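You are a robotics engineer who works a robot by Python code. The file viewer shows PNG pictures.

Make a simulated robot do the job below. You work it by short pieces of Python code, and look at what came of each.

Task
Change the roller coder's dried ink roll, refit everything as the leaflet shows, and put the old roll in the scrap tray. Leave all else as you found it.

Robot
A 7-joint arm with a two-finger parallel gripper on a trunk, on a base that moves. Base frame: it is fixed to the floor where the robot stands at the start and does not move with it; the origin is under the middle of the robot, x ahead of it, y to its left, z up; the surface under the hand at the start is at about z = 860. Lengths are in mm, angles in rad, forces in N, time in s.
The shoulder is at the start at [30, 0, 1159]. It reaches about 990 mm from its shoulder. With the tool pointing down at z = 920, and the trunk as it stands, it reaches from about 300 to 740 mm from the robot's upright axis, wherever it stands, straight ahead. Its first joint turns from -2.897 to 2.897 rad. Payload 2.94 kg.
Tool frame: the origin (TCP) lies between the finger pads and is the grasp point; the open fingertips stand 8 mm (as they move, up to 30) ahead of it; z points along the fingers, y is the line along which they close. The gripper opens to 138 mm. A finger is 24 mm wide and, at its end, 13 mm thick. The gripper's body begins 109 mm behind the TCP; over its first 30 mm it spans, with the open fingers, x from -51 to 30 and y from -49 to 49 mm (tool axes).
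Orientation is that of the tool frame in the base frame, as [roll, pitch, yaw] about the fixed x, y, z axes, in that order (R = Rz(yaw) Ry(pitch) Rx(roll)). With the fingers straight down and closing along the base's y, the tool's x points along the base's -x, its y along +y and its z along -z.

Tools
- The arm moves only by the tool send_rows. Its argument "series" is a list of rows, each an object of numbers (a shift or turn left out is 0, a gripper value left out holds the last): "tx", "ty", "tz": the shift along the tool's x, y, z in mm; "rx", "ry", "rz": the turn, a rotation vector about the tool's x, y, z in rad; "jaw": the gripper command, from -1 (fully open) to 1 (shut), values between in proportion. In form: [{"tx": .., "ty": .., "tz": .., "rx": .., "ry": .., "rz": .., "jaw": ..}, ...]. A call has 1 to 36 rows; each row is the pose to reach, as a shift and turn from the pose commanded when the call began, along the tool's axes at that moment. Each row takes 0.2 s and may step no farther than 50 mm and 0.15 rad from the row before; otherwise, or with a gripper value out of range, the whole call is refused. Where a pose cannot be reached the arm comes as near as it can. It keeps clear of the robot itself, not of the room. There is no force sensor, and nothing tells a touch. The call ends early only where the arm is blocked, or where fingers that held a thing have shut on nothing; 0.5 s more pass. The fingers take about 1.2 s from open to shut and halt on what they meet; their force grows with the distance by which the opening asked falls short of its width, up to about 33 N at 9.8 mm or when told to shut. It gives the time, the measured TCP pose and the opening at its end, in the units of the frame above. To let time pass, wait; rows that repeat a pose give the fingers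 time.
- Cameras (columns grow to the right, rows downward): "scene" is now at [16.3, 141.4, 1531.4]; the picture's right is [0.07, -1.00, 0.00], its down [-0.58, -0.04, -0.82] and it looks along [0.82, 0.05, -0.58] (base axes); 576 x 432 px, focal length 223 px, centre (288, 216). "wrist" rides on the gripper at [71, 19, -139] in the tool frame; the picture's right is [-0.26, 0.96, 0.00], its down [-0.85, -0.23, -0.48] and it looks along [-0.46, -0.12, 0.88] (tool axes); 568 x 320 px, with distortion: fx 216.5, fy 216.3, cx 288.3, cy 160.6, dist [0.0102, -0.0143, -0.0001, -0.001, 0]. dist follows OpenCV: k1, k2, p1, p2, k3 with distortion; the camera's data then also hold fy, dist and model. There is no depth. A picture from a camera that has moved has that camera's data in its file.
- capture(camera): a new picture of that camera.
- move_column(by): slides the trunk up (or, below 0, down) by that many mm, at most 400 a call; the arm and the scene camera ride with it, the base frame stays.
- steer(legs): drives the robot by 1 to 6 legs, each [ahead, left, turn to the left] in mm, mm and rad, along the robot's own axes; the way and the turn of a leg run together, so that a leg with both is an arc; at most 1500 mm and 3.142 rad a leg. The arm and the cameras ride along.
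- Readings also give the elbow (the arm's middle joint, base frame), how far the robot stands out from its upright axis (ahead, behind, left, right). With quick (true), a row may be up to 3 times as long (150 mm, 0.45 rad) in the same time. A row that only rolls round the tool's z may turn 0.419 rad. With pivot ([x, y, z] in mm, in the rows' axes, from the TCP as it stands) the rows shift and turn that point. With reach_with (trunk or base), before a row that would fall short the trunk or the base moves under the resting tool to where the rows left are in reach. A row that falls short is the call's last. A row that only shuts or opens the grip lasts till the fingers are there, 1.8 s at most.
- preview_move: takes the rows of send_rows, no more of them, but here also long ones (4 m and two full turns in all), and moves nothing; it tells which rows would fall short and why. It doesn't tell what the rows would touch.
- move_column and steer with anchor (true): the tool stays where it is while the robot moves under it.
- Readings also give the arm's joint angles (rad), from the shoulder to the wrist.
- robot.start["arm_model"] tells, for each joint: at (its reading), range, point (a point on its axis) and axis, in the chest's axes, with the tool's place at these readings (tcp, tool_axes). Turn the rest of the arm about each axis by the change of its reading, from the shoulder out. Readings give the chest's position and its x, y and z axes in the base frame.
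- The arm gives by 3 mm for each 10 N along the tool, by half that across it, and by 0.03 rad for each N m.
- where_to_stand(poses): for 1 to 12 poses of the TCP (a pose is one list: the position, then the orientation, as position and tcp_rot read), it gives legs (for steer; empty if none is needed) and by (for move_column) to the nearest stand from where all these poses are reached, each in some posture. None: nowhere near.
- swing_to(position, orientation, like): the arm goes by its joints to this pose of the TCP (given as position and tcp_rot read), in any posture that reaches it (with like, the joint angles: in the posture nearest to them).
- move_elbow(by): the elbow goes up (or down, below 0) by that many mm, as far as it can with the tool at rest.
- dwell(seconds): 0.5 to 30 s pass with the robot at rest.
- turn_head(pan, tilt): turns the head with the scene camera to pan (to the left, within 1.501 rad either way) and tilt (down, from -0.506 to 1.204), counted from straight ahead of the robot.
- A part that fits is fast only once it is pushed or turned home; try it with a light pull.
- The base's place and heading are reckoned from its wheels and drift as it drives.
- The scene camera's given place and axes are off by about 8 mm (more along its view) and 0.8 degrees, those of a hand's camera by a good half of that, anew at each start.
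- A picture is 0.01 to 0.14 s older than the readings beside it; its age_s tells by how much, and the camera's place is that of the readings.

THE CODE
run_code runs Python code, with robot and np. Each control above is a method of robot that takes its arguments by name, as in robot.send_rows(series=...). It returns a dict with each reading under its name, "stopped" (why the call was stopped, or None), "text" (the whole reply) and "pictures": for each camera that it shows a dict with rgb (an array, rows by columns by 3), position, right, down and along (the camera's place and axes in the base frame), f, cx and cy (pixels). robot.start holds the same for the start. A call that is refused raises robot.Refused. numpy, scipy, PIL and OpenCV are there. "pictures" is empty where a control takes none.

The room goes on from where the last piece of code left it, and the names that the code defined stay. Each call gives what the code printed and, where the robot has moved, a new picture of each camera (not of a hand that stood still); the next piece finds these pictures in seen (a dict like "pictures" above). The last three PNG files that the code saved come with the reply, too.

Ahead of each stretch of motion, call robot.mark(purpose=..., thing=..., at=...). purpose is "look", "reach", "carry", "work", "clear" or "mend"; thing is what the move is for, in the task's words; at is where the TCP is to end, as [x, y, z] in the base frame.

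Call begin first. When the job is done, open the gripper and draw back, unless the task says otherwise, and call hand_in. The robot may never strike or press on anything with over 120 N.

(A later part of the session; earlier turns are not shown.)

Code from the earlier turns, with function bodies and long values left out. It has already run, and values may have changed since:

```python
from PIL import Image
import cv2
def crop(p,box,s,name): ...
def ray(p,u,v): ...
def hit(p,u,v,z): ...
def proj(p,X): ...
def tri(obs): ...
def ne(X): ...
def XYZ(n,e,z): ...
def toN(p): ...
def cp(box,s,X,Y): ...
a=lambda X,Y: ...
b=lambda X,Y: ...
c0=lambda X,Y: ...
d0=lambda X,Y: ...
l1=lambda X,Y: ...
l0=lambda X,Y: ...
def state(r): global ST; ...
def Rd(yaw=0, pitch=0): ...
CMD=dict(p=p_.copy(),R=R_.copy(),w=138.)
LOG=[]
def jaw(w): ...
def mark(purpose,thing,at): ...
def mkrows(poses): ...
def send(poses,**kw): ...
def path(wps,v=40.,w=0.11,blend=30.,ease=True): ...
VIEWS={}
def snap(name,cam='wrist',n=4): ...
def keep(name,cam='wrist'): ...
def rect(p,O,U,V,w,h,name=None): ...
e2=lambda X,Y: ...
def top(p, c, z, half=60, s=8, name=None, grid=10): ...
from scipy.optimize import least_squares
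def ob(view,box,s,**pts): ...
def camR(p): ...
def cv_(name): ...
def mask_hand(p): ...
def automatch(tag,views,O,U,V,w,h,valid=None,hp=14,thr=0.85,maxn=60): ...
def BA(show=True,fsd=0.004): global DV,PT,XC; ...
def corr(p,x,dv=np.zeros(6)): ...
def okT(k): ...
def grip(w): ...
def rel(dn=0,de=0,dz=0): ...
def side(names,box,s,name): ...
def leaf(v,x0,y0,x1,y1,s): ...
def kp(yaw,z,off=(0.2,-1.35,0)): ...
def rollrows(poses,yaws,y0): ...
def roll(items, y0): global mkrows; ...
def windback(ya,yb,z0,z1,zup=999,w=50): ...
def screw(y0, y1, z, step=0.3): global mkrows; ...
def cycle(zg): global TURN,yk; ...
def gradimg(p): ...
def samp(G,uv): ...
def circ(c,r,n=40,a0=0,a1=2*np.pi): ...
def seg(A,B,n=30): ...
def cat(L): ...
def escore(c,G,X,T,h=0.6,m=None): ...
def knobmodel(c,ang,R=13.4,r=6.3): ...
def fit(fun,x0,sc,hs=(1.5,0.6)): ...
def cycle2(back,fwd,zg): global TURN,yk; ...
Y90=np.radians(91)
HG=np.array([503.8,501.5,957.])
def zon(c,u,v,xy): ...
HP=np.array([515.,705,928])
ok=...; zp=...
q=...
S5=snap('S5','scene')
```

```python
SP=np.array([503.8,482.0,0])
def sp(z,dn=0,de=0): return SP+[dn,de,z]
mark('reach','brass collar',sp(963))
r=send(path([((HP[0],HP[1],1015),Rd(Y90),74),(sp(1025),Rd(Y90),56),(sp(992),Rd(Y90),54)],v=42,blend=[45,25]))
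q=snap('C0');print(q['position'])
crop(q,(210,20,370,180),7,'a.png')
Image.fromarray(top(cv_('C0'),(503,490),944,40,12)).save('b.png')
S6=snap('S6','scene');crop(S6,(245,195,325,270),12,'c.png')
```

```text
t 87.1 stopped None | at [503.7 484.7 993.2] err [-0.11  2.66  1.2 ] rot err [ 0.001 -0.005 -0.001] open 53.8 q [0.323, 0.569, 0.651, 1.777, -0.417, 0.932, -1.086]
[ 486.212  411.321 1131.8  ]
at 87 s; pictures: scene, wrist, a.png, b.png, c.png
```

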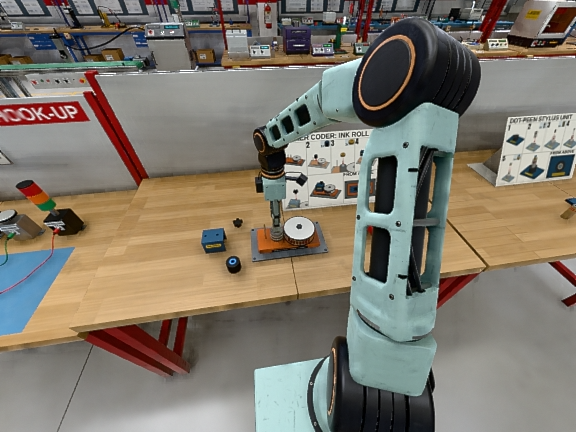

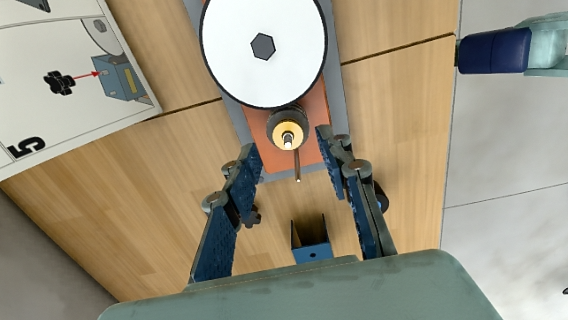

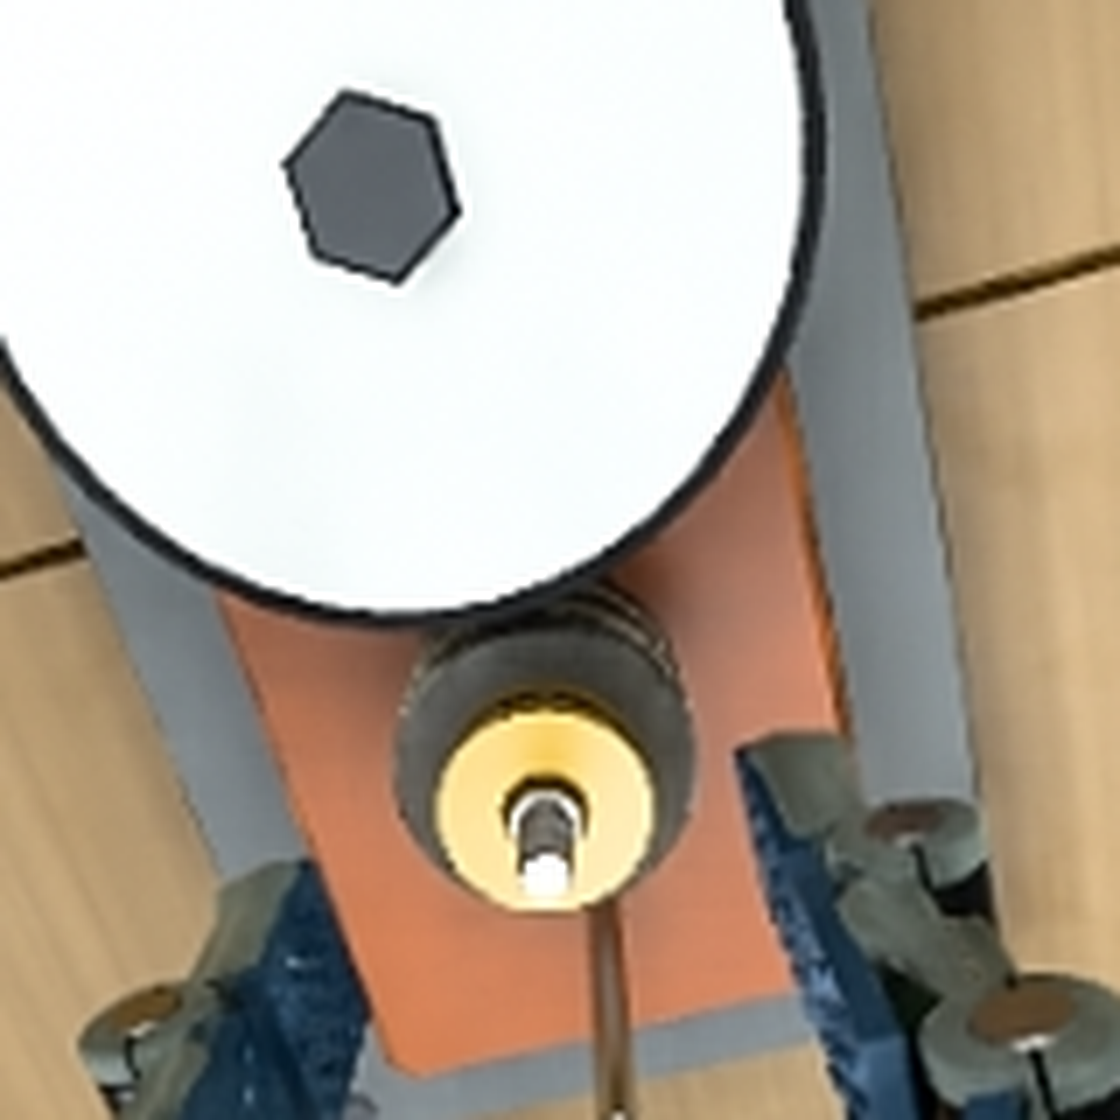

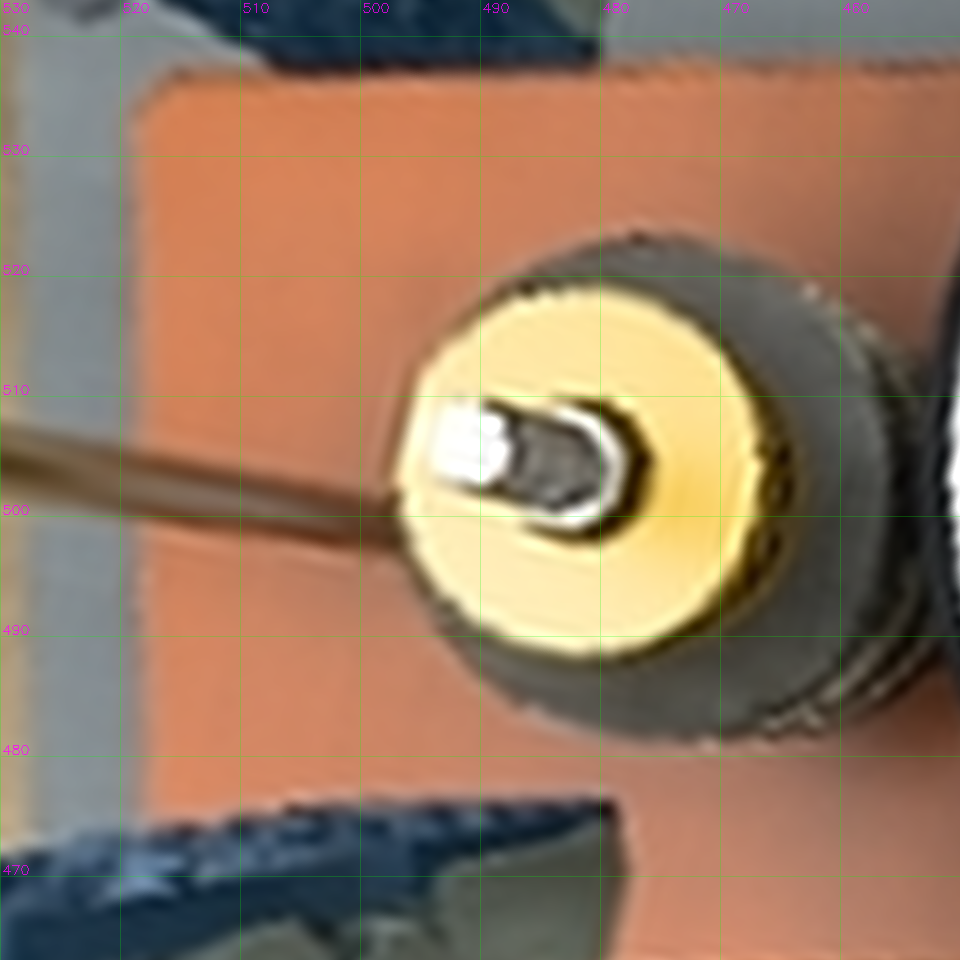

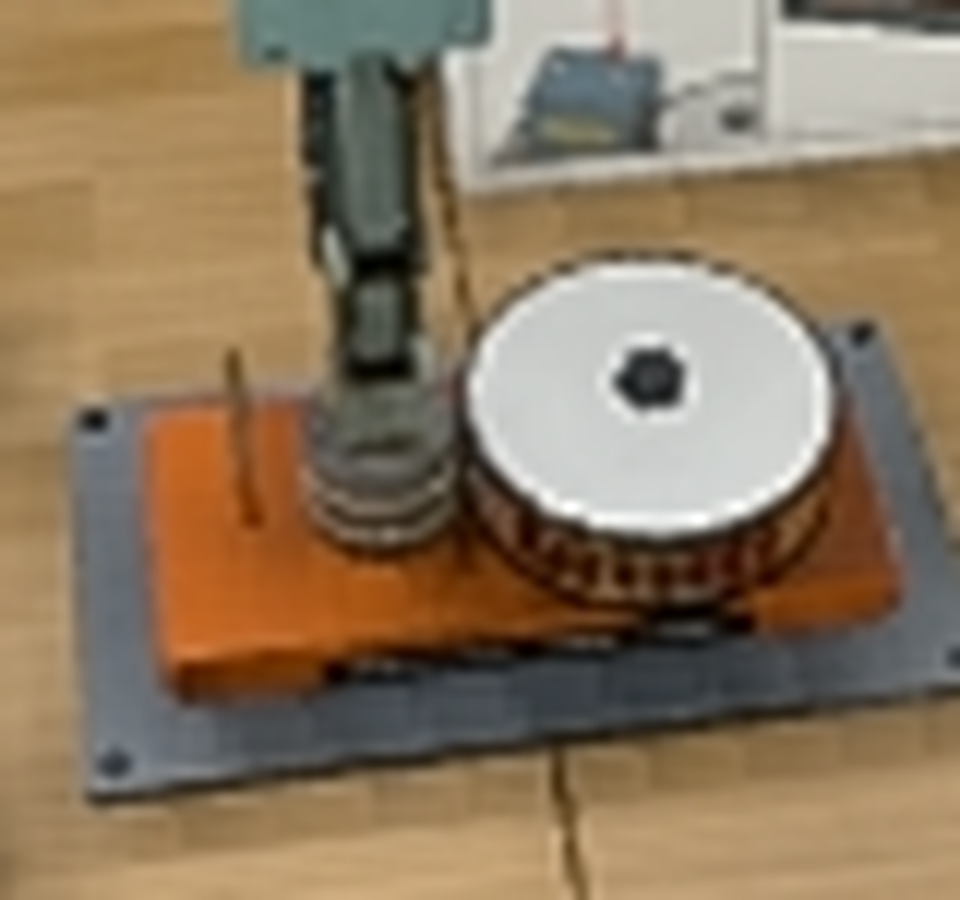

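```python
ob('C0',(210,20),7,hexa=(371,187),spin=(546,875))
r=send(path([(sp(963),Rd(Y90),44)],v=12))
q=snap('C1');print(q['position'])
r=grip(16)
q=snap('C2');print(q['position'])
CP=np.array([510.,618,891.5])
if 26<r['opening']<34:
    mark('carry','brass collar',CP)
    r=send([(sp(963+d),Rd(Y90),None) for d in(2,5,8)])
    q=snap('C3');print(q['position'])
side(['C1','C2','C3'],(245,90,335,200),5.5,'a.png')
```

```text
t 88.4 stopped None | at [504.8 483.2 962.3] err [ 0.99  1.22 -0.7 ] rot err [ 0.001 -0.003 -0.001] open 44.4 q [0.3, 0.618, 0.618, 1.794, -0.452, 0.873, -1.061]
[ 486.835  410.672 1102.2  ]
t 89.2 stopped None | at [503.6 482.  964.3] err [-0.23  0.05  1.3 ] rot err [0.003 0.001 0.002] open 28.4 q [0.3, 0.618, 0.62, 1.794, -0.45, 0.876, -1.061]
[ 486.925  411.59  1102.4  ]
t 90.1 stopped None | at [503.1 481.9 971.5] err [-0.66 -0.09  0.5 ] rot err [ 0.001 -0.003  0.   ] open 28.4 q [0.307, 0.604, 0.627, 1.792, -0.442, 0.888, -1.07]
[ 485.675  409.281 1109.8  ]
at 90 s; pictures: scene, wrist, a.png
```

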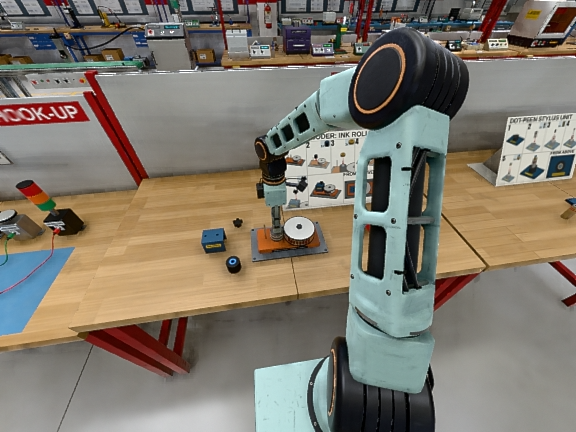

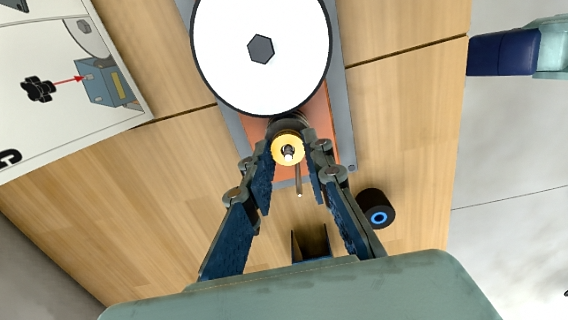

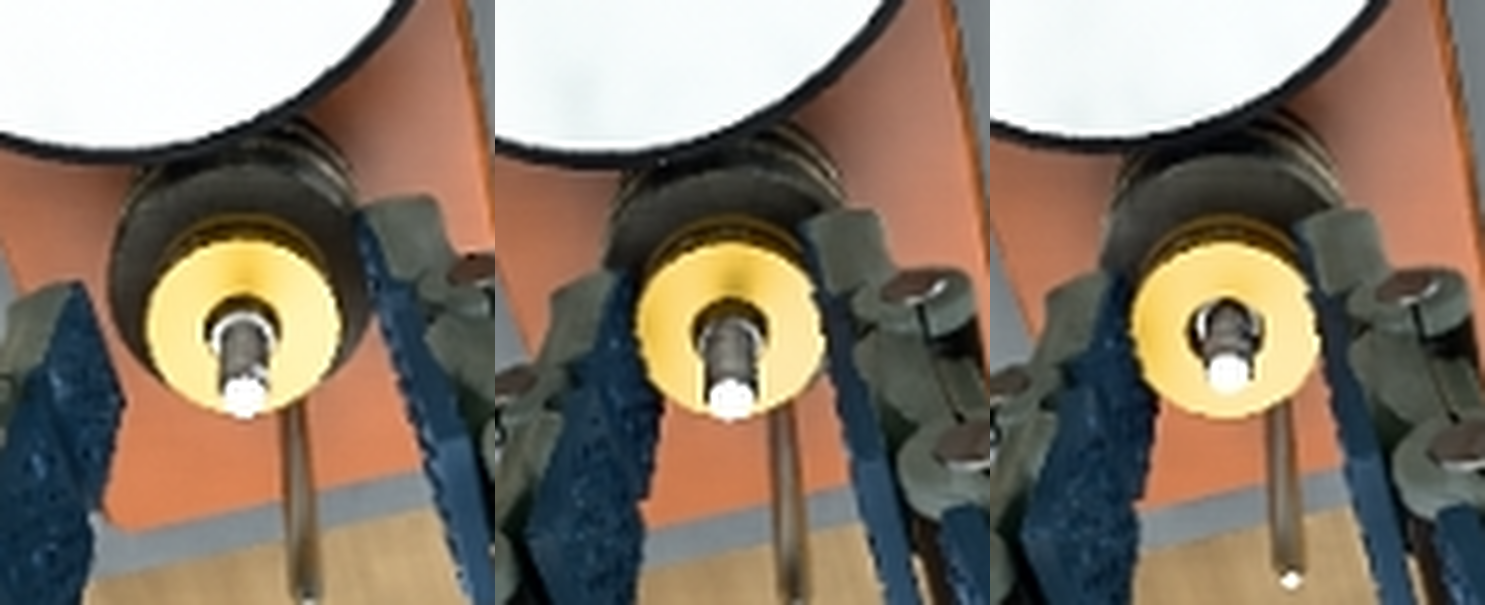

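```python
r=send(path([(sp(1000),Rd(Y90),None)],v=12))
q=snap('C4');print(q['position'])
r=send(path([(sp(1022),Rd(Y90),None),((CP[0],CP[1],1015),Rd(Y90),None),((CP[0],CP[1],900),Rd(Y90),None)],v=36,blend=[16,50]))
def setdown(xy,zexp,R):
    zs=[z for z in(zexp+4,zexp+1,zexp-1.5) if z<CMD['p'][2]]
    send([((xy[0],xy[1],z),R,None) for z in zs]);zp=LOG[-1]['p'][2]
    if zp-CMD['p'][2]>3: return True
    for z in(zexp-3.3,zexp-5.1,zexp-6.9):
        send([((xy[0],xy[1],z),R,None)])
        if zp-LOG[-1]['p'][2]<0.7 or LOG[-1]['p'][2]-z>3: return True
        zp=LOG[-1]['p'][2]
    return False
if setdown(CP,891.5,Rd(Y90)):
    CZ=LOG[-1]['p'].copy();snap('C5')
    mark('clear','brass collar',(CP[0],CP[1],950))
    r=grip(44);snap('C6')
    side(['C4','C5','C6'],(245,90,335,200),5.5,'a.png')
```

```text
t 91.4 stopped None | at [ 503.8  482.8 1001. ] err [-0.    0.82  1.  ] rot err [ 0.001 -0.003  0.   ] open 28.4 q [0.326, 0.557, 0.653, 1.77, -0.403, 0.949, -1.098]
[ 485.69   409.988 1141.2  ]
t 93.7 stopped None | at [510.5 619.  900.9] err [0.54 1.04 0.9 ] rot err [ 0.001 -0.003  0.   ] open 28.4 q [-0.042, 0.819, 0.543, 1.628, -0.529, 0.843, -0.785]
t 94.5 stopped None | at [510.6 619.1 892.2] err [0.61 1.11 2.2 ] rot err [ 0.001 -0.003  0.   ] open 28.4 q [-0.047, 0.833, 0.534, 1.63, -0.536, 0.826, -0.78]
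t 94.9 stopped None | at [510.5 619.  892.2] err [0.54 1.04 4.  ] rot err [ 0.003 -0.004  0.   ] open 28.4 q [-0.045, 0.833, 0.534, 1.632, -0.536, 0.824, -0.782]
t 95.7 stopped None | at [510.8 619.  890.2] err [0.82 1.03 2.  ] rot err [ 0.003 -0.003  0.   ] open 43.6 q [-0.045, 0.836, 0.532, 1.634, -0.538, 0.819, -0.78]
at 96 s; pictures: scene, wrist, a.png
```

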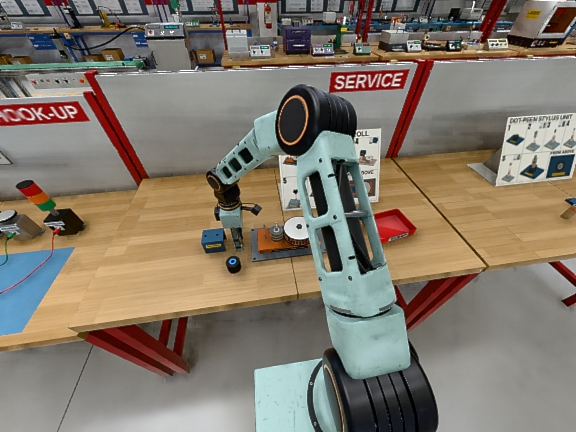

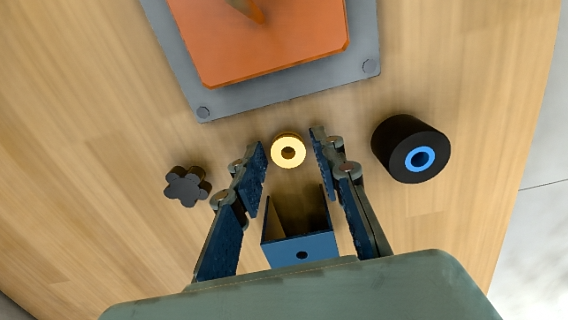

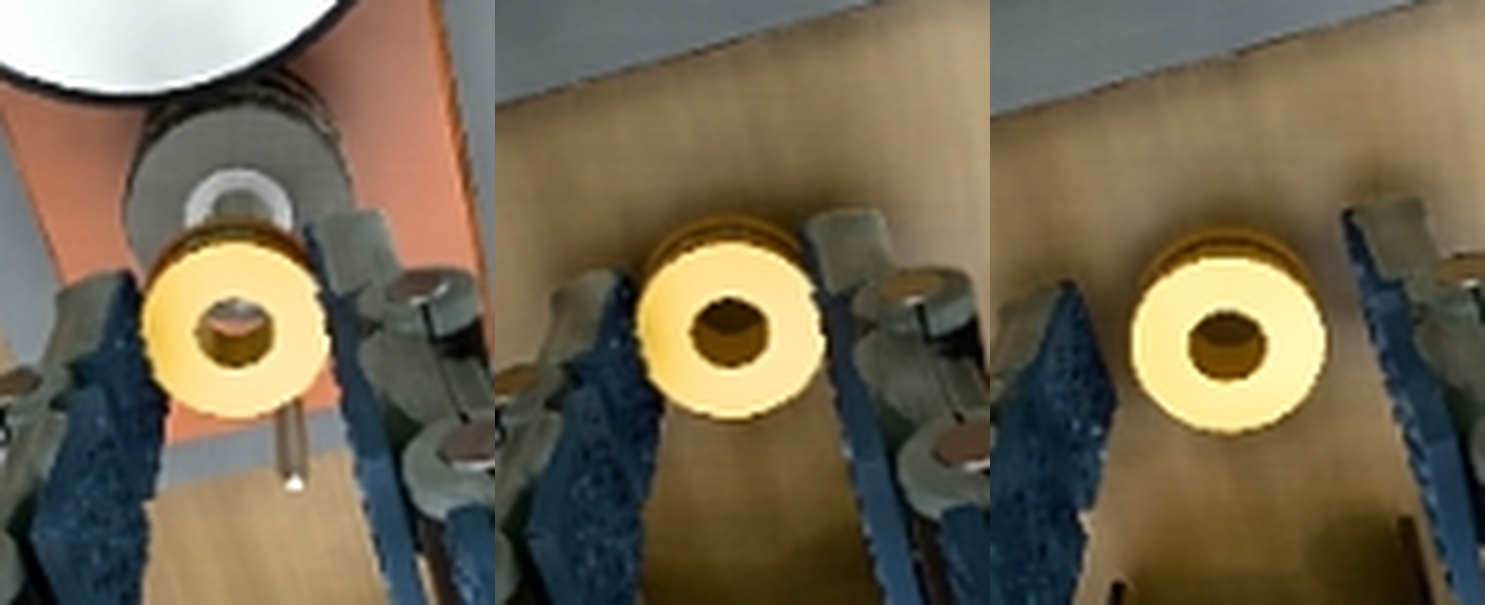

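```python
print(tri([(cv_('W2'),103,143),(cv_('W1'),250,253)]),tri([(cv_('W2'),171,110),(cv_('W1'),309,235)]))
Image.fromarray(np.hstack([top(cv_(v),(520,65),892,110,3,grid=20) for v in('W1','W2')])).save('b.png')
for k in('K2','K1572','W9','W14','W16','H4','H7','C5','C6'):
    c=cv_(k);G=gradimg(VIEWS[k])
    x,s=fit(lambda x,h:escore(c,G,*cat([circ((x[0],x[1],899.7),x[2]),circ((x[0],x[1],899.7),x[3])]),h),[415,634,10,6],[1,1,.3,.3],(2.5,1.2,.6))
    print(k,x.round(2),round(s,2))
mark('reach','old ink roll',sp(936))
r=send(path([((CP[0],CP[1],1018),Rd(Y90),50),(sp(1020),Rd(Y90),62),(sp(936),Rd(Y90),62)],v=40,blend=[45,18]))
q=snap('R1');print(q['position'])
r=grip(30)
q=snap('R2');print(q['position'])
side(['R1','R2'],(235,90,345,210),6,'a.png')
```

```text
(array([585.393, -23.14 , 886.241]), [array([-0.09,  0.42]), array([ 0.09, -0.32])]) (array([557.105, 132.877, 892.888]), [array([-0.05,  0.21]), array([ 0.05, -0.14])])
K2 [414.73 634.62  10.63   6.26] 3.26
K1572 [416.1  633.62  10.65   6.14] 3.21
W9 [413.86 634.18  10.78   6.16] 3.25
W14 [413.5  634.43  10.68   6.41] 3.16
W16 [414.64 634.48  10.69   6.45] 3.13
H4 [414.6  634.6   10.58   6.3 ] 3.17
H7 [415.4  634.17  10.6    6.35] 3.12
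C5 [415.4  633.48  10.54   6.34] 3.26
C6 [415.53 634.32  10.59   6.34] 3.28
t 98.2 stopped None | at [504.4 484.2 938.2] err [0.59 2.22 2.2 ] rot err [0.004 0.003 0.002] open 62.2 q [0.267, 0.661, 0.579, 1.801, -0.471, 0.824, -1.047]
[ 488.353  412.268 1076.9  ]
t 98.9 stopped None | at [504.2 484.2 938.2] err [0.38 2.16 2.2 ] rot err [0.004 0.003 0.002] open 45.8 q [0.267, 0.661, 0.579, 1.803, -0.471, 0.824, -1.047]
[ 488.212  412.271 1076.9  ]
at 99 s; pictures: scene, wrist, b.png, a.png
```

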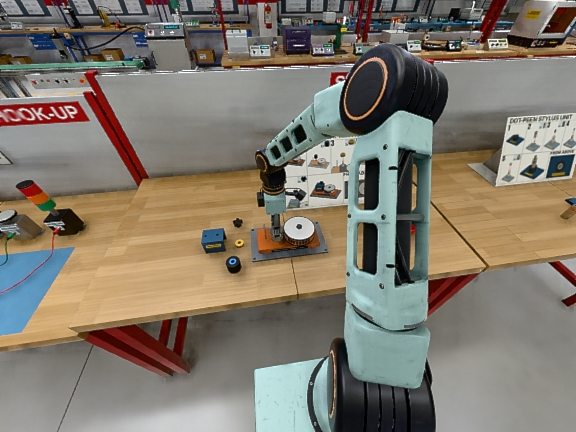

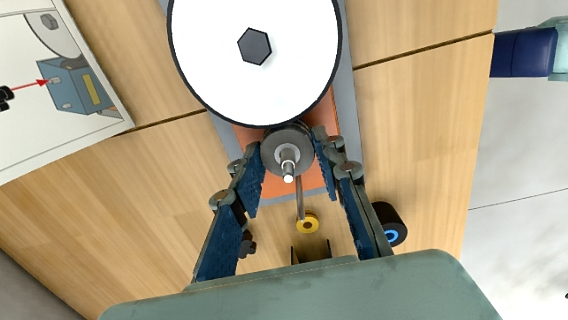

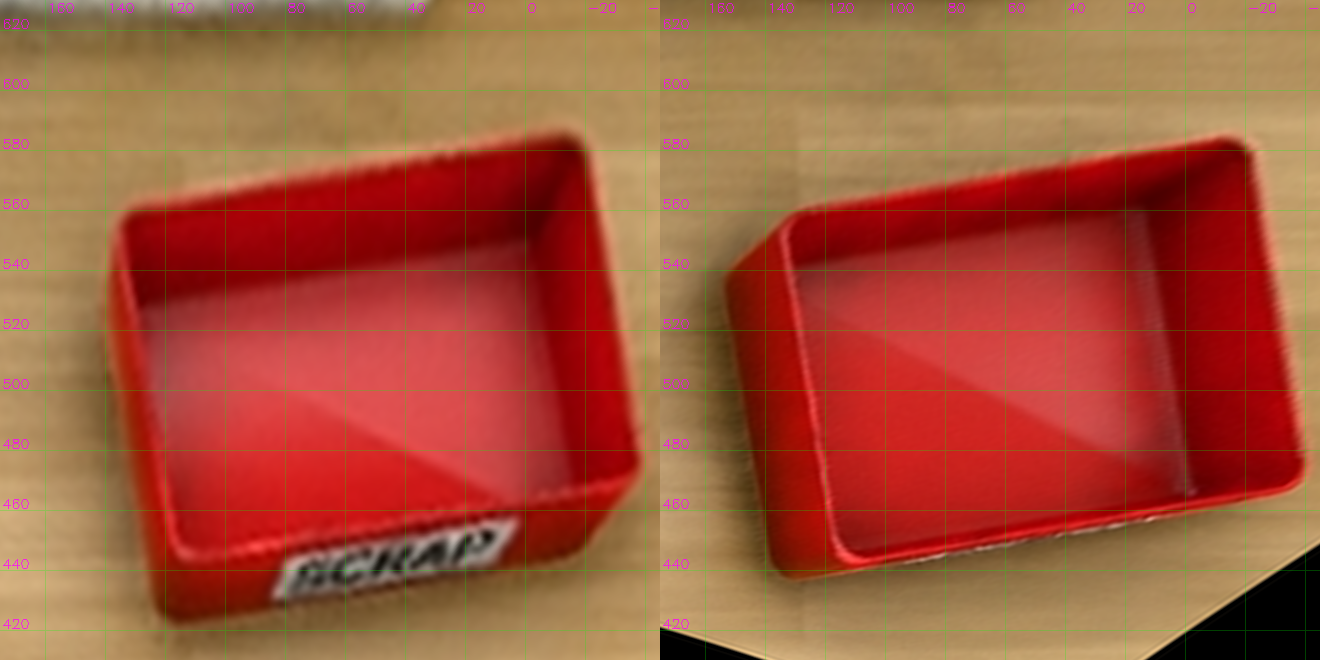

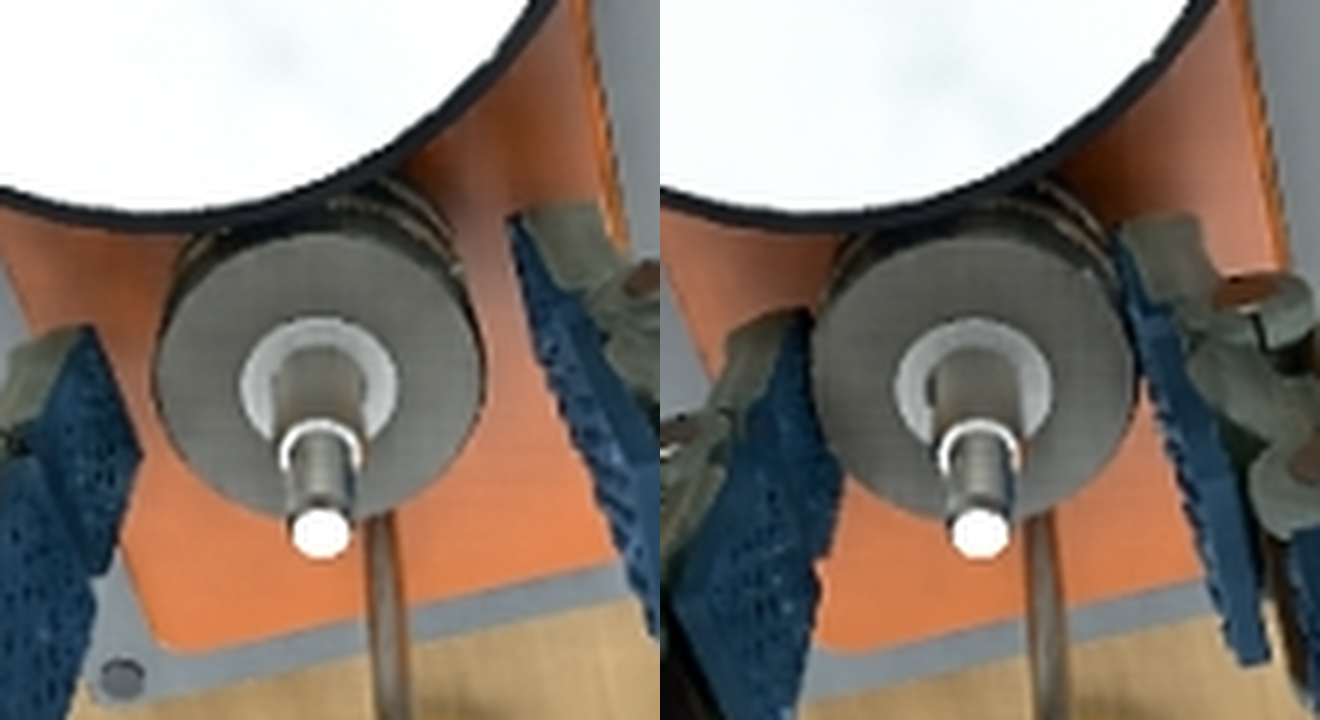

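```python
TP=np.array([511.,60,909.5]);YT=np.radians(97)
mark('carry','old ink roll',TP)
r=send(path([(sp(950),Rd(Y90),None)],v=7))
snap('R3')
if LOG[-1]['p'][2]>947:
    r=send(path([(sp(1015),Rd(Y90),None)],v=18))
    snap('R4')
    if LOG[-1]['p'][2]>1012 and r['opening']>40:
        r=send(path([(sp(1042),Rd(Y90),None),((TP[0],TP[1],1025),Rd(YT),None),((TP[0],TP[1],922),Rd(YT),None)],v=45,blend=[22,55]))
        snap('R5')
        side(['R3','R4','R5'],(235,80,345,210),4.5,'a.png')
```

```text
t 100.0 stopped None | at [504.3 484.2 951.8] err [0.52 2.15 1.8 ] rot err [0.006 0.005 0.   ] open 45.8 q [0.281, 0.637, 0.595, 1.796, -0.45, 0.852, -1.063]
t 101.5 stopped None | at [ 504.8  482.4 1016. ] err [0.98 0.38 1.  ] rot err [0.004 0.003 0.002] open 45.8 q [0.325, 0.536, 0.648, 1.749, -0.374, 0.986, -1.124]
t 104.8 stopped None | at [512.7  61.9 922.6] err [1.68 1.89 0.6 ] rot err [-0.001 -0.004 -0.005] open 45.8 q [0.915, 0.911, 0.524, 1.354, -0.487, 1.0, -1.986]
at 105 s; pictures: scene, wrist, a.png
```

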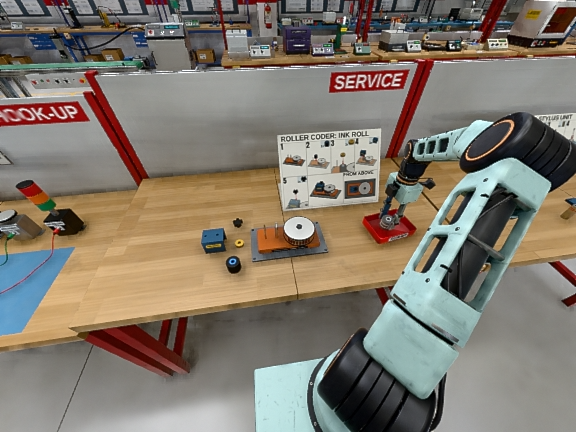

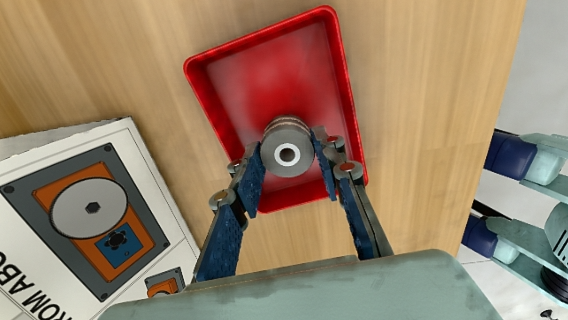

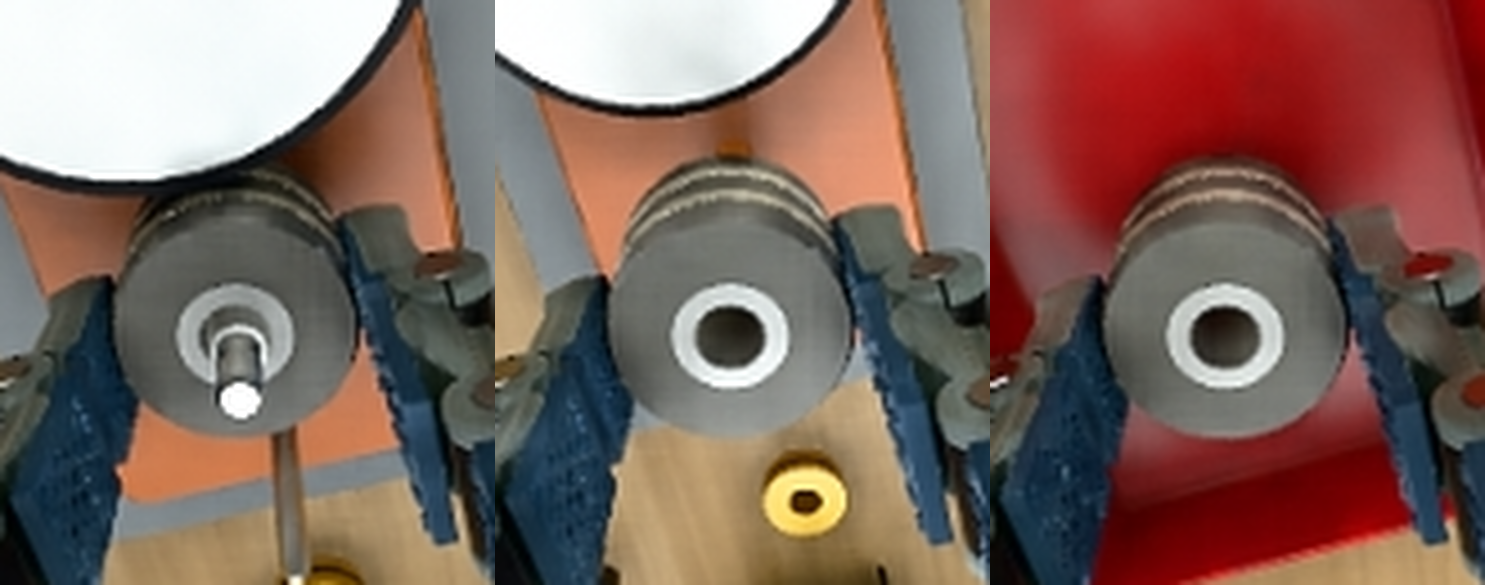

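```python
if setdown(TP,910,Rd(YT)):
    mark('clear','old ink roll',(TP[0],TP[1],980))
    r=grip(62);snap('R6')
    NG=np.array([414.6,634.0,906.])
    mark('reach','new ink roll',NG)
    r=send(path([((TP[0],TP[1],1012),Rd(YT),62),((NG[0],NG[1],1015),Rd(Y90),66),((NG[0],NG[1],942),Rd(Y90),66)],v=47,blend=[55,50]))
    q=snap('N0')
    c=cv_('N0');G=gradimg(q)
    x,s=fit(lambda x,h:escore(c,G,*cat([circ((x[0],x[1],899.7),x[2]),circ((x[0],x[1],899.7),x[3])]),h),[415,634,10.6,6.3],[1,1,.3,.3],(2.5,1.2,.6));print(x,s)
    S7=snap('S7','scene');crop(S7,(190,195,430,285),6,'c.png')
```

```text
t 105.5 stopped None | at [511.1  61.4 912. ] err [0.11 1.36 3.5 ] rot err [ 0.002 -0.001  0.002] open 45.8 q [0.915, 0.929, 0.518, 1.354, -0.494, 0.986, -1.993]
t 106.4 stopped None | at [510.5  61.7 909.3] err [-0.52  1.73  0.8 ] rot err [0.002 0.001 0.002] open 61.5 q [0.915, 0.932, 0.517, 1.356, -0.496, 0.983, -1.993]
t 110.4 stopped None | at [414. 635. 943.] err [-0.63  1.01  1.  ] rot err [ 0.002  0.001 -0.001] open 64.8 q [-0.019, 0.6, 0.651, 1.923, -0.503, 0.784, -0.634]
[414.033 634.575  10.622   6.228] 3.300671676150923
at 110 s; pictures: scene, wrist, c.png
```

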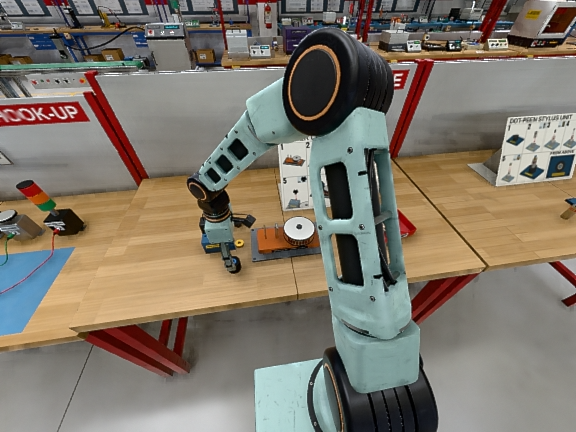

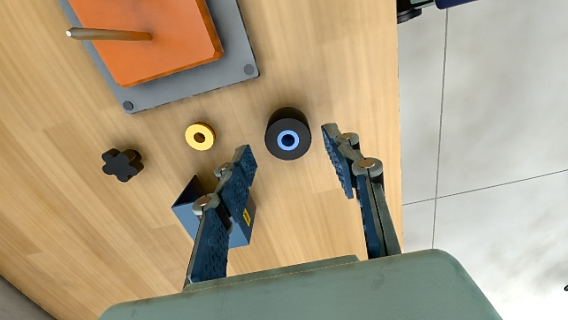

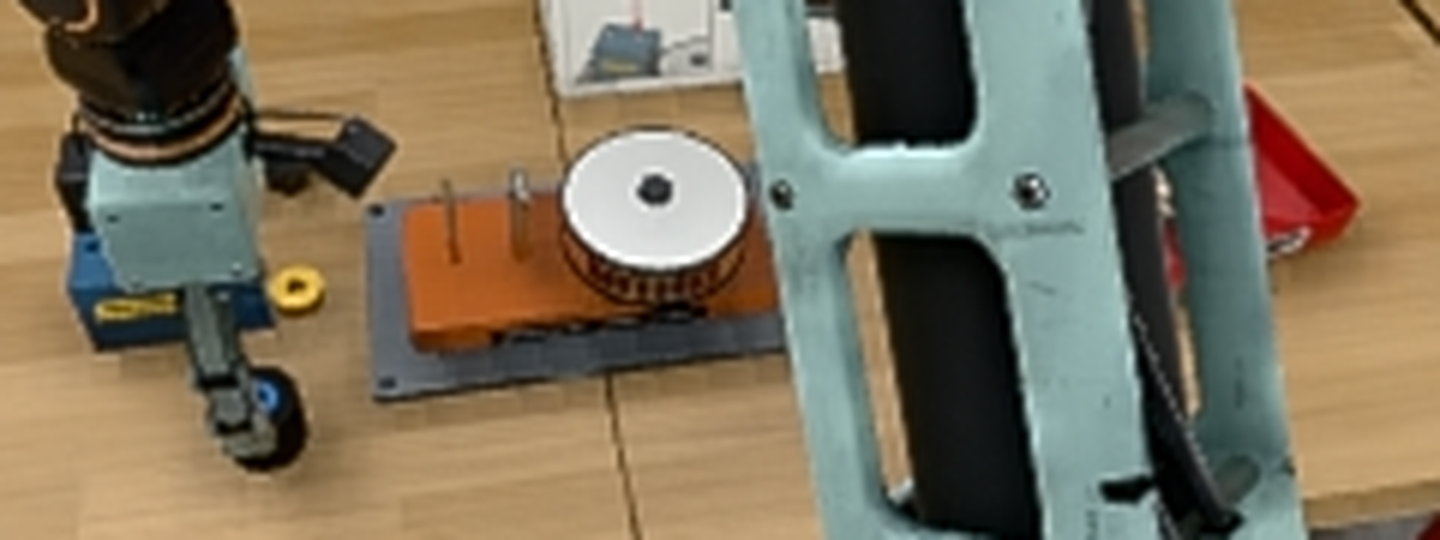

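```python
print(zon(cv_('R1'),235+321/6,90+532/6,SP),zon(cv_('H0'),190+553/6,10+680/6,SP),zon(cv_('C0'),210+546/7,20+875/7,SP),zon(cv_('N0'),68,33,PT['pin']))
NG=np.array([414.6,634.0,906.])
r=send(path([(NG,Rd(Y90),60)],v=16));snap('N1')
r=grip(30);snap('N2')
if 40<r['opening']<50:
    mark('carry','new ink roll',sp(937))
    r=send(path([((NG[0],NG[1],1040),Rd(Y90),None),(sp(1045),Rd(Y90),None),(sp(1017),Rd(Y90),None)],v=40,blend=[50,18]))
    snap('N3')
    side(['N2','N3','R4'],(235,80,345,210),4.5,'a.png')
```

```text
[504.7 481.8 966.6] [504.3 481.8 967.8] [503.7 482.  963.9] [503.1 521.3 964. ]
t 111.7 stopped None | at [412.7 633.9 908.3] err [-1.93 -0.09  2.3 ] rot err [ 0.003  0.003 -0.005] open 60.9 q [-0.061, 0.663, 0.597, 1.937, -0.555, 0.71, -0.59]
t 112.5 stopped None | at [412.7 633.9 908.5] err [-1.93 -0.09  2.5 ] rot err [ 0.003  0.001 -0.005] open 45.0 q [-0.063, 0.661, 0.597, 1.937, -0.555, 0.709, -0.59]
t 114.9 stopped None | at [ 505.7  483.  1017.6] err [1.91 0.99 0.6 ] rot err [ 0.001  0.001 -0.005] open 45.0 q [0.347, 0.546, 0.686, 1.744, -0.398, 0.997, -1.098]
at 115 s; pictures: scene, wrist, a.png
```

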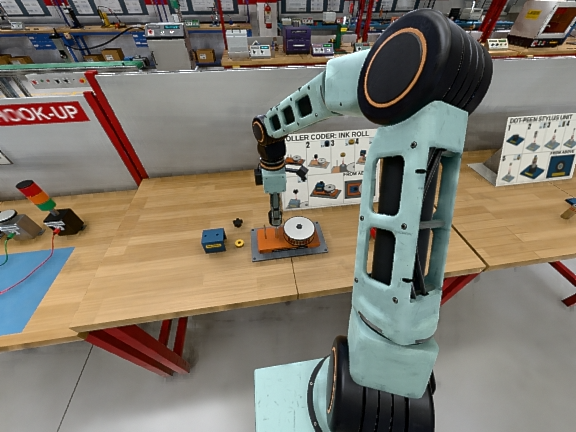

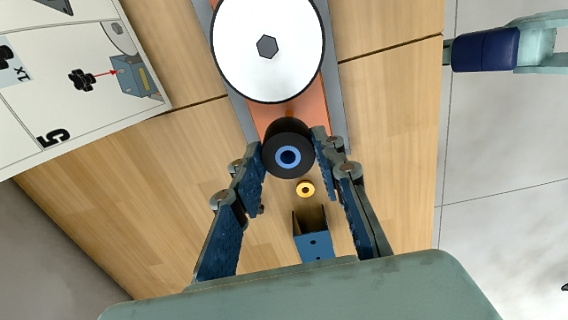

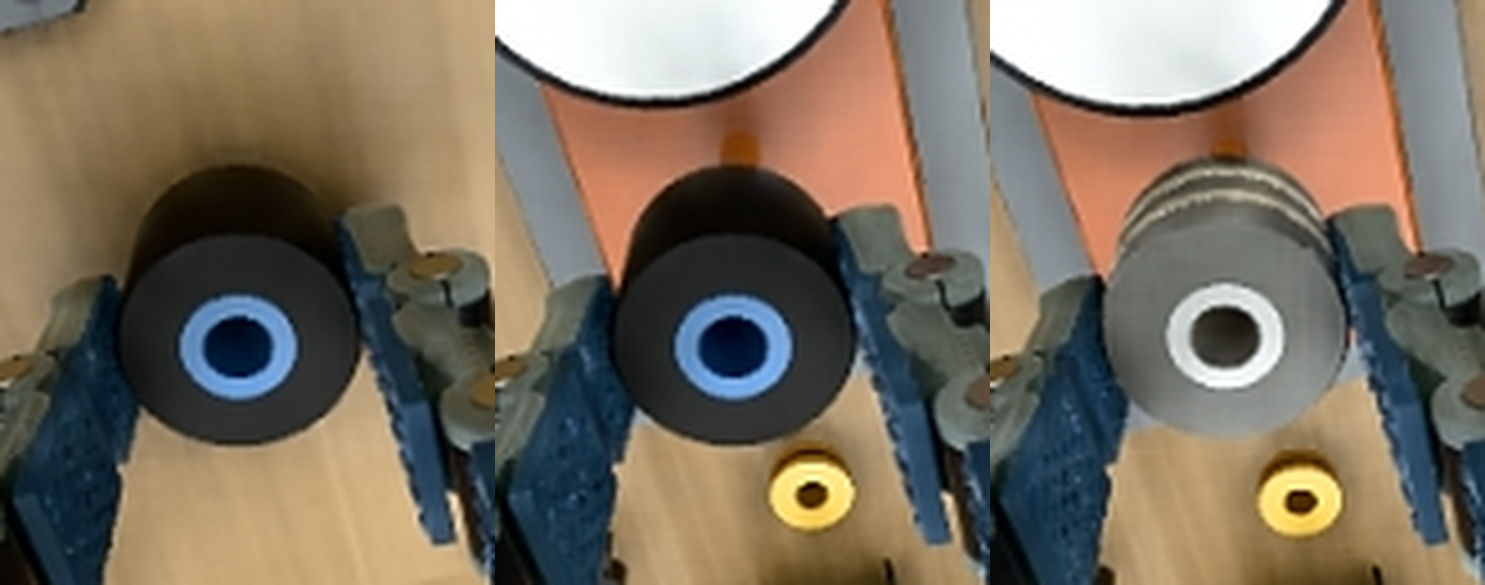

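```python
def circfit(c,p,cen,r,z,rng=2.0,n=120,pol=0,fixr=False,arc=None,mask=None,chan=None):
    G=p['rgb'].astype(float);G=cv2.resize(G,None,fx=4,fy=4,interpolation=cv2.INTER_CUBIC)
    x=np.array([cen[0],cen[1],r],float)
    for it in range(3):
        a=np.linspace(*(arc or (0,2*np.pi)),n,endpoint=False);d=np.stack([np.cos(a),np.sin(a)],1)
        ts=np.linspace(-rng,rng,41);pts=[]
        for di in d:
            XY=x[:2]+(x[2]+ts)[:,None]*di;uv=proj(c,np.c_[XY,np.full(len(ts),z)])
            if uv[:,0].min()<2 or uv[:,1].min()<2 or uv[:,0].max()>566 or uv[:,1].max()>318: continue
            v=samp(G,uv);v=v.mean(1) if chan is None else v@np.array(chan);g=np.gradient(v);g=np.abs(g) if pol==0 else g*pol
            k=g.argmax()
            if k<2 or k>38 or g[k]<0.5: continue
            lo=k;hi=k
            while lo>0 and g[lo-1]>.4*g[k]: lo-=1
            while hi<40 and g[hi+1]>.4*g[k]: hi+=1
            w=g[lo:hi+1]-.4*g[k];pts.append(x[:2]+(x[2]+(w@ts[lo:hi+1])/w.sum())*di)
        pts=np.array(pts)
        s=least_squares(lambda y:np.r_[np.linalg.norm(pts-y[:2],axis=1)-y[2],(y[2]-r)*(100 if fixr else 0)],x,loss='cauchy',f_scale=.2);x=s.x
        rng=max(rng*.6,1.3)
    return x,np.median(np.abs(s.fun)),len(pts)
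ZW=931.
for k in('H0','H1','H3','C0','C1','C3','C4','R1','R3','R4','N3','W3','K2','K1'):
    c=cv_(k);x,e,n=circfit(c,VIEWS[k],(505,401.6),53,ZW,4,pol=-1)
    print(k,x.round(2),round(e,2),n,'camz',c['position'][2].round(1),'tp',VIEWS[k]['tp'].round(1))
Image.fromarray(np.hstack([top(cv_(v),(504,482),947,16,15,grid=5) for v in('C0','C1','R1')])).save('a.png')
```

```text
H0 [505.52 402.22  52.56] 0.07 71 camz 1151.5 tp [ 502.6  503.  1001.5]
H1 [504.55 402.21  52.07] 0.08 67 camz 1107.3 tp [504.5 501.2 957.8]
H3 [505.74 400.85  52.16] 0.06 68 camz 1122.3 tp [503.9 503.  973.2]
C0 [504.82 401.48  52.27] 0.08 84 camz 1142.6 tp [503.7 484.7 993.2]
C1 [504.38 401.8   52.02] 0.08 82 camz 1113.0 tp [504.8 483.2 962.3]
C3 [504.15 401.01  52.  ] 0.07 83 camz 1120.6 tp [503.1 481.9 971.5]
C4 [504.   401.71  52.64] 0.1 87 camz 1152.0 tp [ 503.8  482.8 1001. ]
R1 [505.81 402.07  52.2 ] 0.08 78 camz 1087.7 tp [504.4 484.2 938.2]
R3 [505.02 401.56  51.84] 0.07 80 camz 1100.4 tp [504.3 484.2 951.8]
R4 [504.47 401.36  52.34] 0.09 88 camz 1165.0 tp [ 504.8  482.4 1016. ]
N3 [504.84 402.37  52.22] 0.09 88 camz 1166.5 tp [ 505.7  483.  1017.6]
W3 [504.87 401.59  52.71] 0.09 120 camz 1210.1 tp [ 521.  425. 1066.]
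K2 [504.69 402.6   52.36] 0.1 120 camz 1146.2 tp [504.7 481.6 996.6]
K1 [505.65 401.24  52.4 ] 0.13 109 camz 1145.4 tp [504.  483.5 995.4]
at 115 s; pictures: a.png
```

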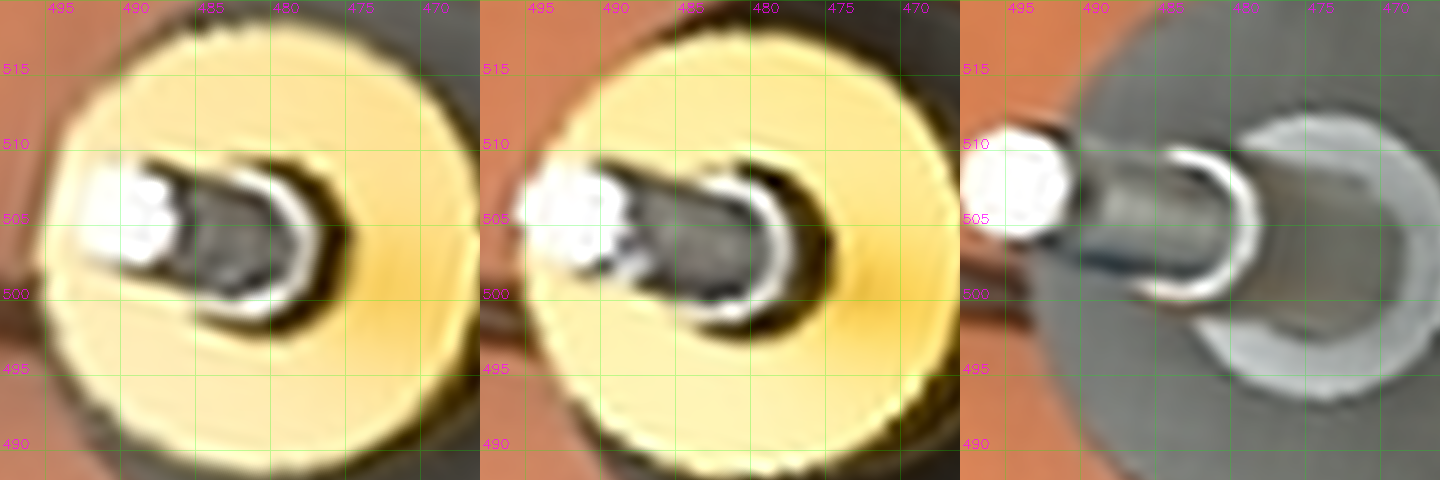

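```python
ZW=929.;WC=np.array([504.95,401.65]);RW=52.75
def cw(k):
    c=cv_(k)
    x,e,n=circfit(c,VIEWS[k],WC,53,ZW,4,pol=-1)
    h=c['position'][2]-ZW;rw=RW+(h-205)*0.0025
    dz=0.7*h*(rw/x[2]-1);o=c['position'];cen=o[:2]+(x[:2]-o[:2])*(h+dz)/h
    c['shift']=np.r_[WC-cen,dz];c['position']=o+c['shift'];return c
CW={k:cw(k) for k in('H0','H1','H3','C0','C1','C3','R1','R2','R3','R4','N3')}
tops={}
for k in('H0','H1','H3','R1','R3'):
    x,e,n=circfit(CW[k],VIEWS[k],SP,3.3,966.5,2.2,pol=-1,n=40);tops[k]=proj(CW[k],[x[0],x[1],966.5])[0];print('top',k,x.round(2),round(e,2),n,CW[k]['shift'])
print(tri([(CW[k],*tops[k]) for k in tops]))
for k in('C0','C1','R1','R2'):
    x,e,n=circfit(CW[k],VIEWS[k],SP,5,947,1.5,pol=-1,n=40,arc=(np.pi,2*np.pi));print('shoulder',k,x.round(2),round(e,2),n,CW[k]['shift'])
for k in('R1','R2'):
    x,e,n=circfit(CW[k],VIEWS[k],SP,10.5,930.8,2.5,pol=-1,n=60);print('core',k,x.round(2),round(e,2),n)
x,e,n=circfit(CW['C1'],VIEWS['C1'],SP,15,943,2.5,pol=-1,n=60);print('collar',x.round(2),e)
dold=CW['R2']['position'][2]-930.8
for k in('R3','R4'):
    z=CW[k]['position'][2]-dold;x,e,n=circfit(CW[k],VIEWS[k],SP,10.5,z,2.5,pol=-1,n=60);print('core',k,z,x.round(2),round(e,2),n)
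dnew=cv_('N2')['position'][2]-899.7;print(dold,dnew)
z=CW['N3']['position'][2]-dnew;x,e,n=circfit(CW['N3'],VIEWS['N3'],SP,10.5,z,3.5,pol=-1,n=60);print('core new',z,x.round(2),round(e,2),n,CW['N3']['shift'])
```

```text
top H0 [503.58 481.86   3.17] 0.05 40 [-0.696 -0.45  -0.71 ]
top H1 [503.66 481.52   3.  ] 0.05 40 [ 0.169 -0.336  0.058]
top H3 [503.58 481.68   3.09] 0.05 40 [-1.003  1.023  0.052]
top R1 [503.64 481.42   3.15] 0.05 40 [-1.051 -0.387 -0.477]
top R3 [503.53 481.25   3.18] 0.11 40 [-0.351  0.126  0.494]
(array([503.803, 482.278, 964.932]), [array([-0.08, -0.07]), array([0.12, 0.08]), array([-0.04,  0.01]), array([ 0.06, -0.18]), array([-0.04,  0.16])])
shoulder C0 [503.59 481.91   4.88] 0.04 40 [-0.073  0.2    0.032]
shoulder C1 [503.74 481.94   4.85] 0.04 40 [ 0.331 -0.13   0.247]
shoulder R1 [503.89 482.37   4.98] 0.03 40 [-1.051 -0.387 -0.477]
shoulder R2 [503.93 482.29   4.91] 0.03 40 [-0.966 -0.364 -0.478]
core R1 [503.7  481.36  10.43] 0.06 58
core R2 [504.35 481.49  10.48] 0.06 55
collar [503.81 482.14  15.19] 0.08605670954377587
core R3 944.4593732264052 [504.13 480.99  10.44] 0.06 58
core R4 1008.7338856328695 [504.37 479.24  10.43] 0.06 60
156.43196149292453 157.90211585738848
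core new 1009.130412085909 [506.23 483.22  10.53] 0.07 60 [-0.083 -0.695  0.524]
at 115 s; pictures: none, as the robot has not moved
```

```python
SX=np.array([503.75,482.1])
def held(k,d,r,rng=3.5,pol=-1):
    c=cw(k);z=c['position'][2]-d;x,e,n=circfit(c,VIEWS[k],SP,r,z,rng,pol=pol,n=60)
    print(k,'top z',z.round(1),'centre',x.round(2),'off',(x[:2]-SX).round(2),round(e,2),n,'shift',c['shift'].round(2));return x[:2]-SX,z
r=send([(sp(z,-1.9,-1.1),Rd(Y90),None) for z in(1016,1013,1008,1003,1000)])
snap('N4');off,z=held('N4',dnew,10.5)
```

```text
t 116.2 stopped None | at [ 501.4  481.7 1002. ] err [-0.46  0.77  2.  ] rot err [ 0.001  0.003 -0.002] open 45.0 q [0.344, 0.56, 0.672, 1.773, -0.414, 0.955, -1.086]
N4 top z 992.4 centre [502.51 481.64  10.52] off [-1.24 -0.46] 0.07 60 shift [0.21 0.4  1.04]
at 116 s; pictures: scene, wrist
```

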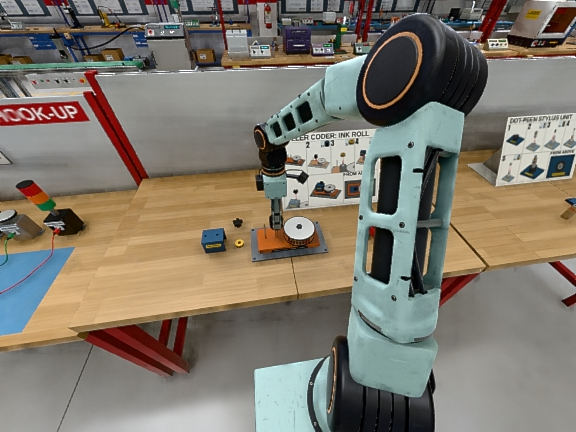

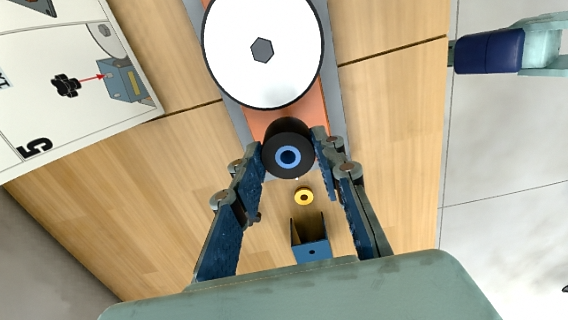

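```python
r=send([(sp(z,-0.8,-0.7),Rd(Y90),None) for z in(998.5,996,993,990,988)])
snap('N5');off,z=held('N5',dnew,10.5)
if LOG[-1]['p'][2]<991.5:
    r=send(path([(sp(960,-0.8-off[0]*.6,-0.7-off[1]*.6),Rd(Y90),None)],v=10))
    snap('N6');off,z=held('N6',dnew,10.5)
    side(['N5','N6'],(235,80,345,210),6,'a.png')
```

```text
t 117.5 stopped None | at [504.1 481.9 988.5] err [1.13 0.59 0.5 ] rot err [ 0.001  0.001 -0.002] open 45.0 q [0.332, 0.583, 0.658, 1.778, -0.429, 0.93, -1.075]
N5 top z 980.3 centre [504.25 481.61  10.53] off [ 0.5  -0.49] 0.07 60 shift [-0.23 -0.34 -0.24]
t 118.8 stopped None | at [503.1 483.  959.7] err [ 0.39  1.38 -0.3 ] rot err [ 0.001  0.001 -0.002] open 45.0 q [0.309, 0.623, 0.628, 1.801, -0.463, 0.869, -1.049]
N6 top z 952.1 centre [503.22 482.18  10.54] off [-0.53  0.08] 0.08 60 shift [ 0.34 -0.82 -0.15]
at 119 s; pictures: scene, wrist, a.png
```

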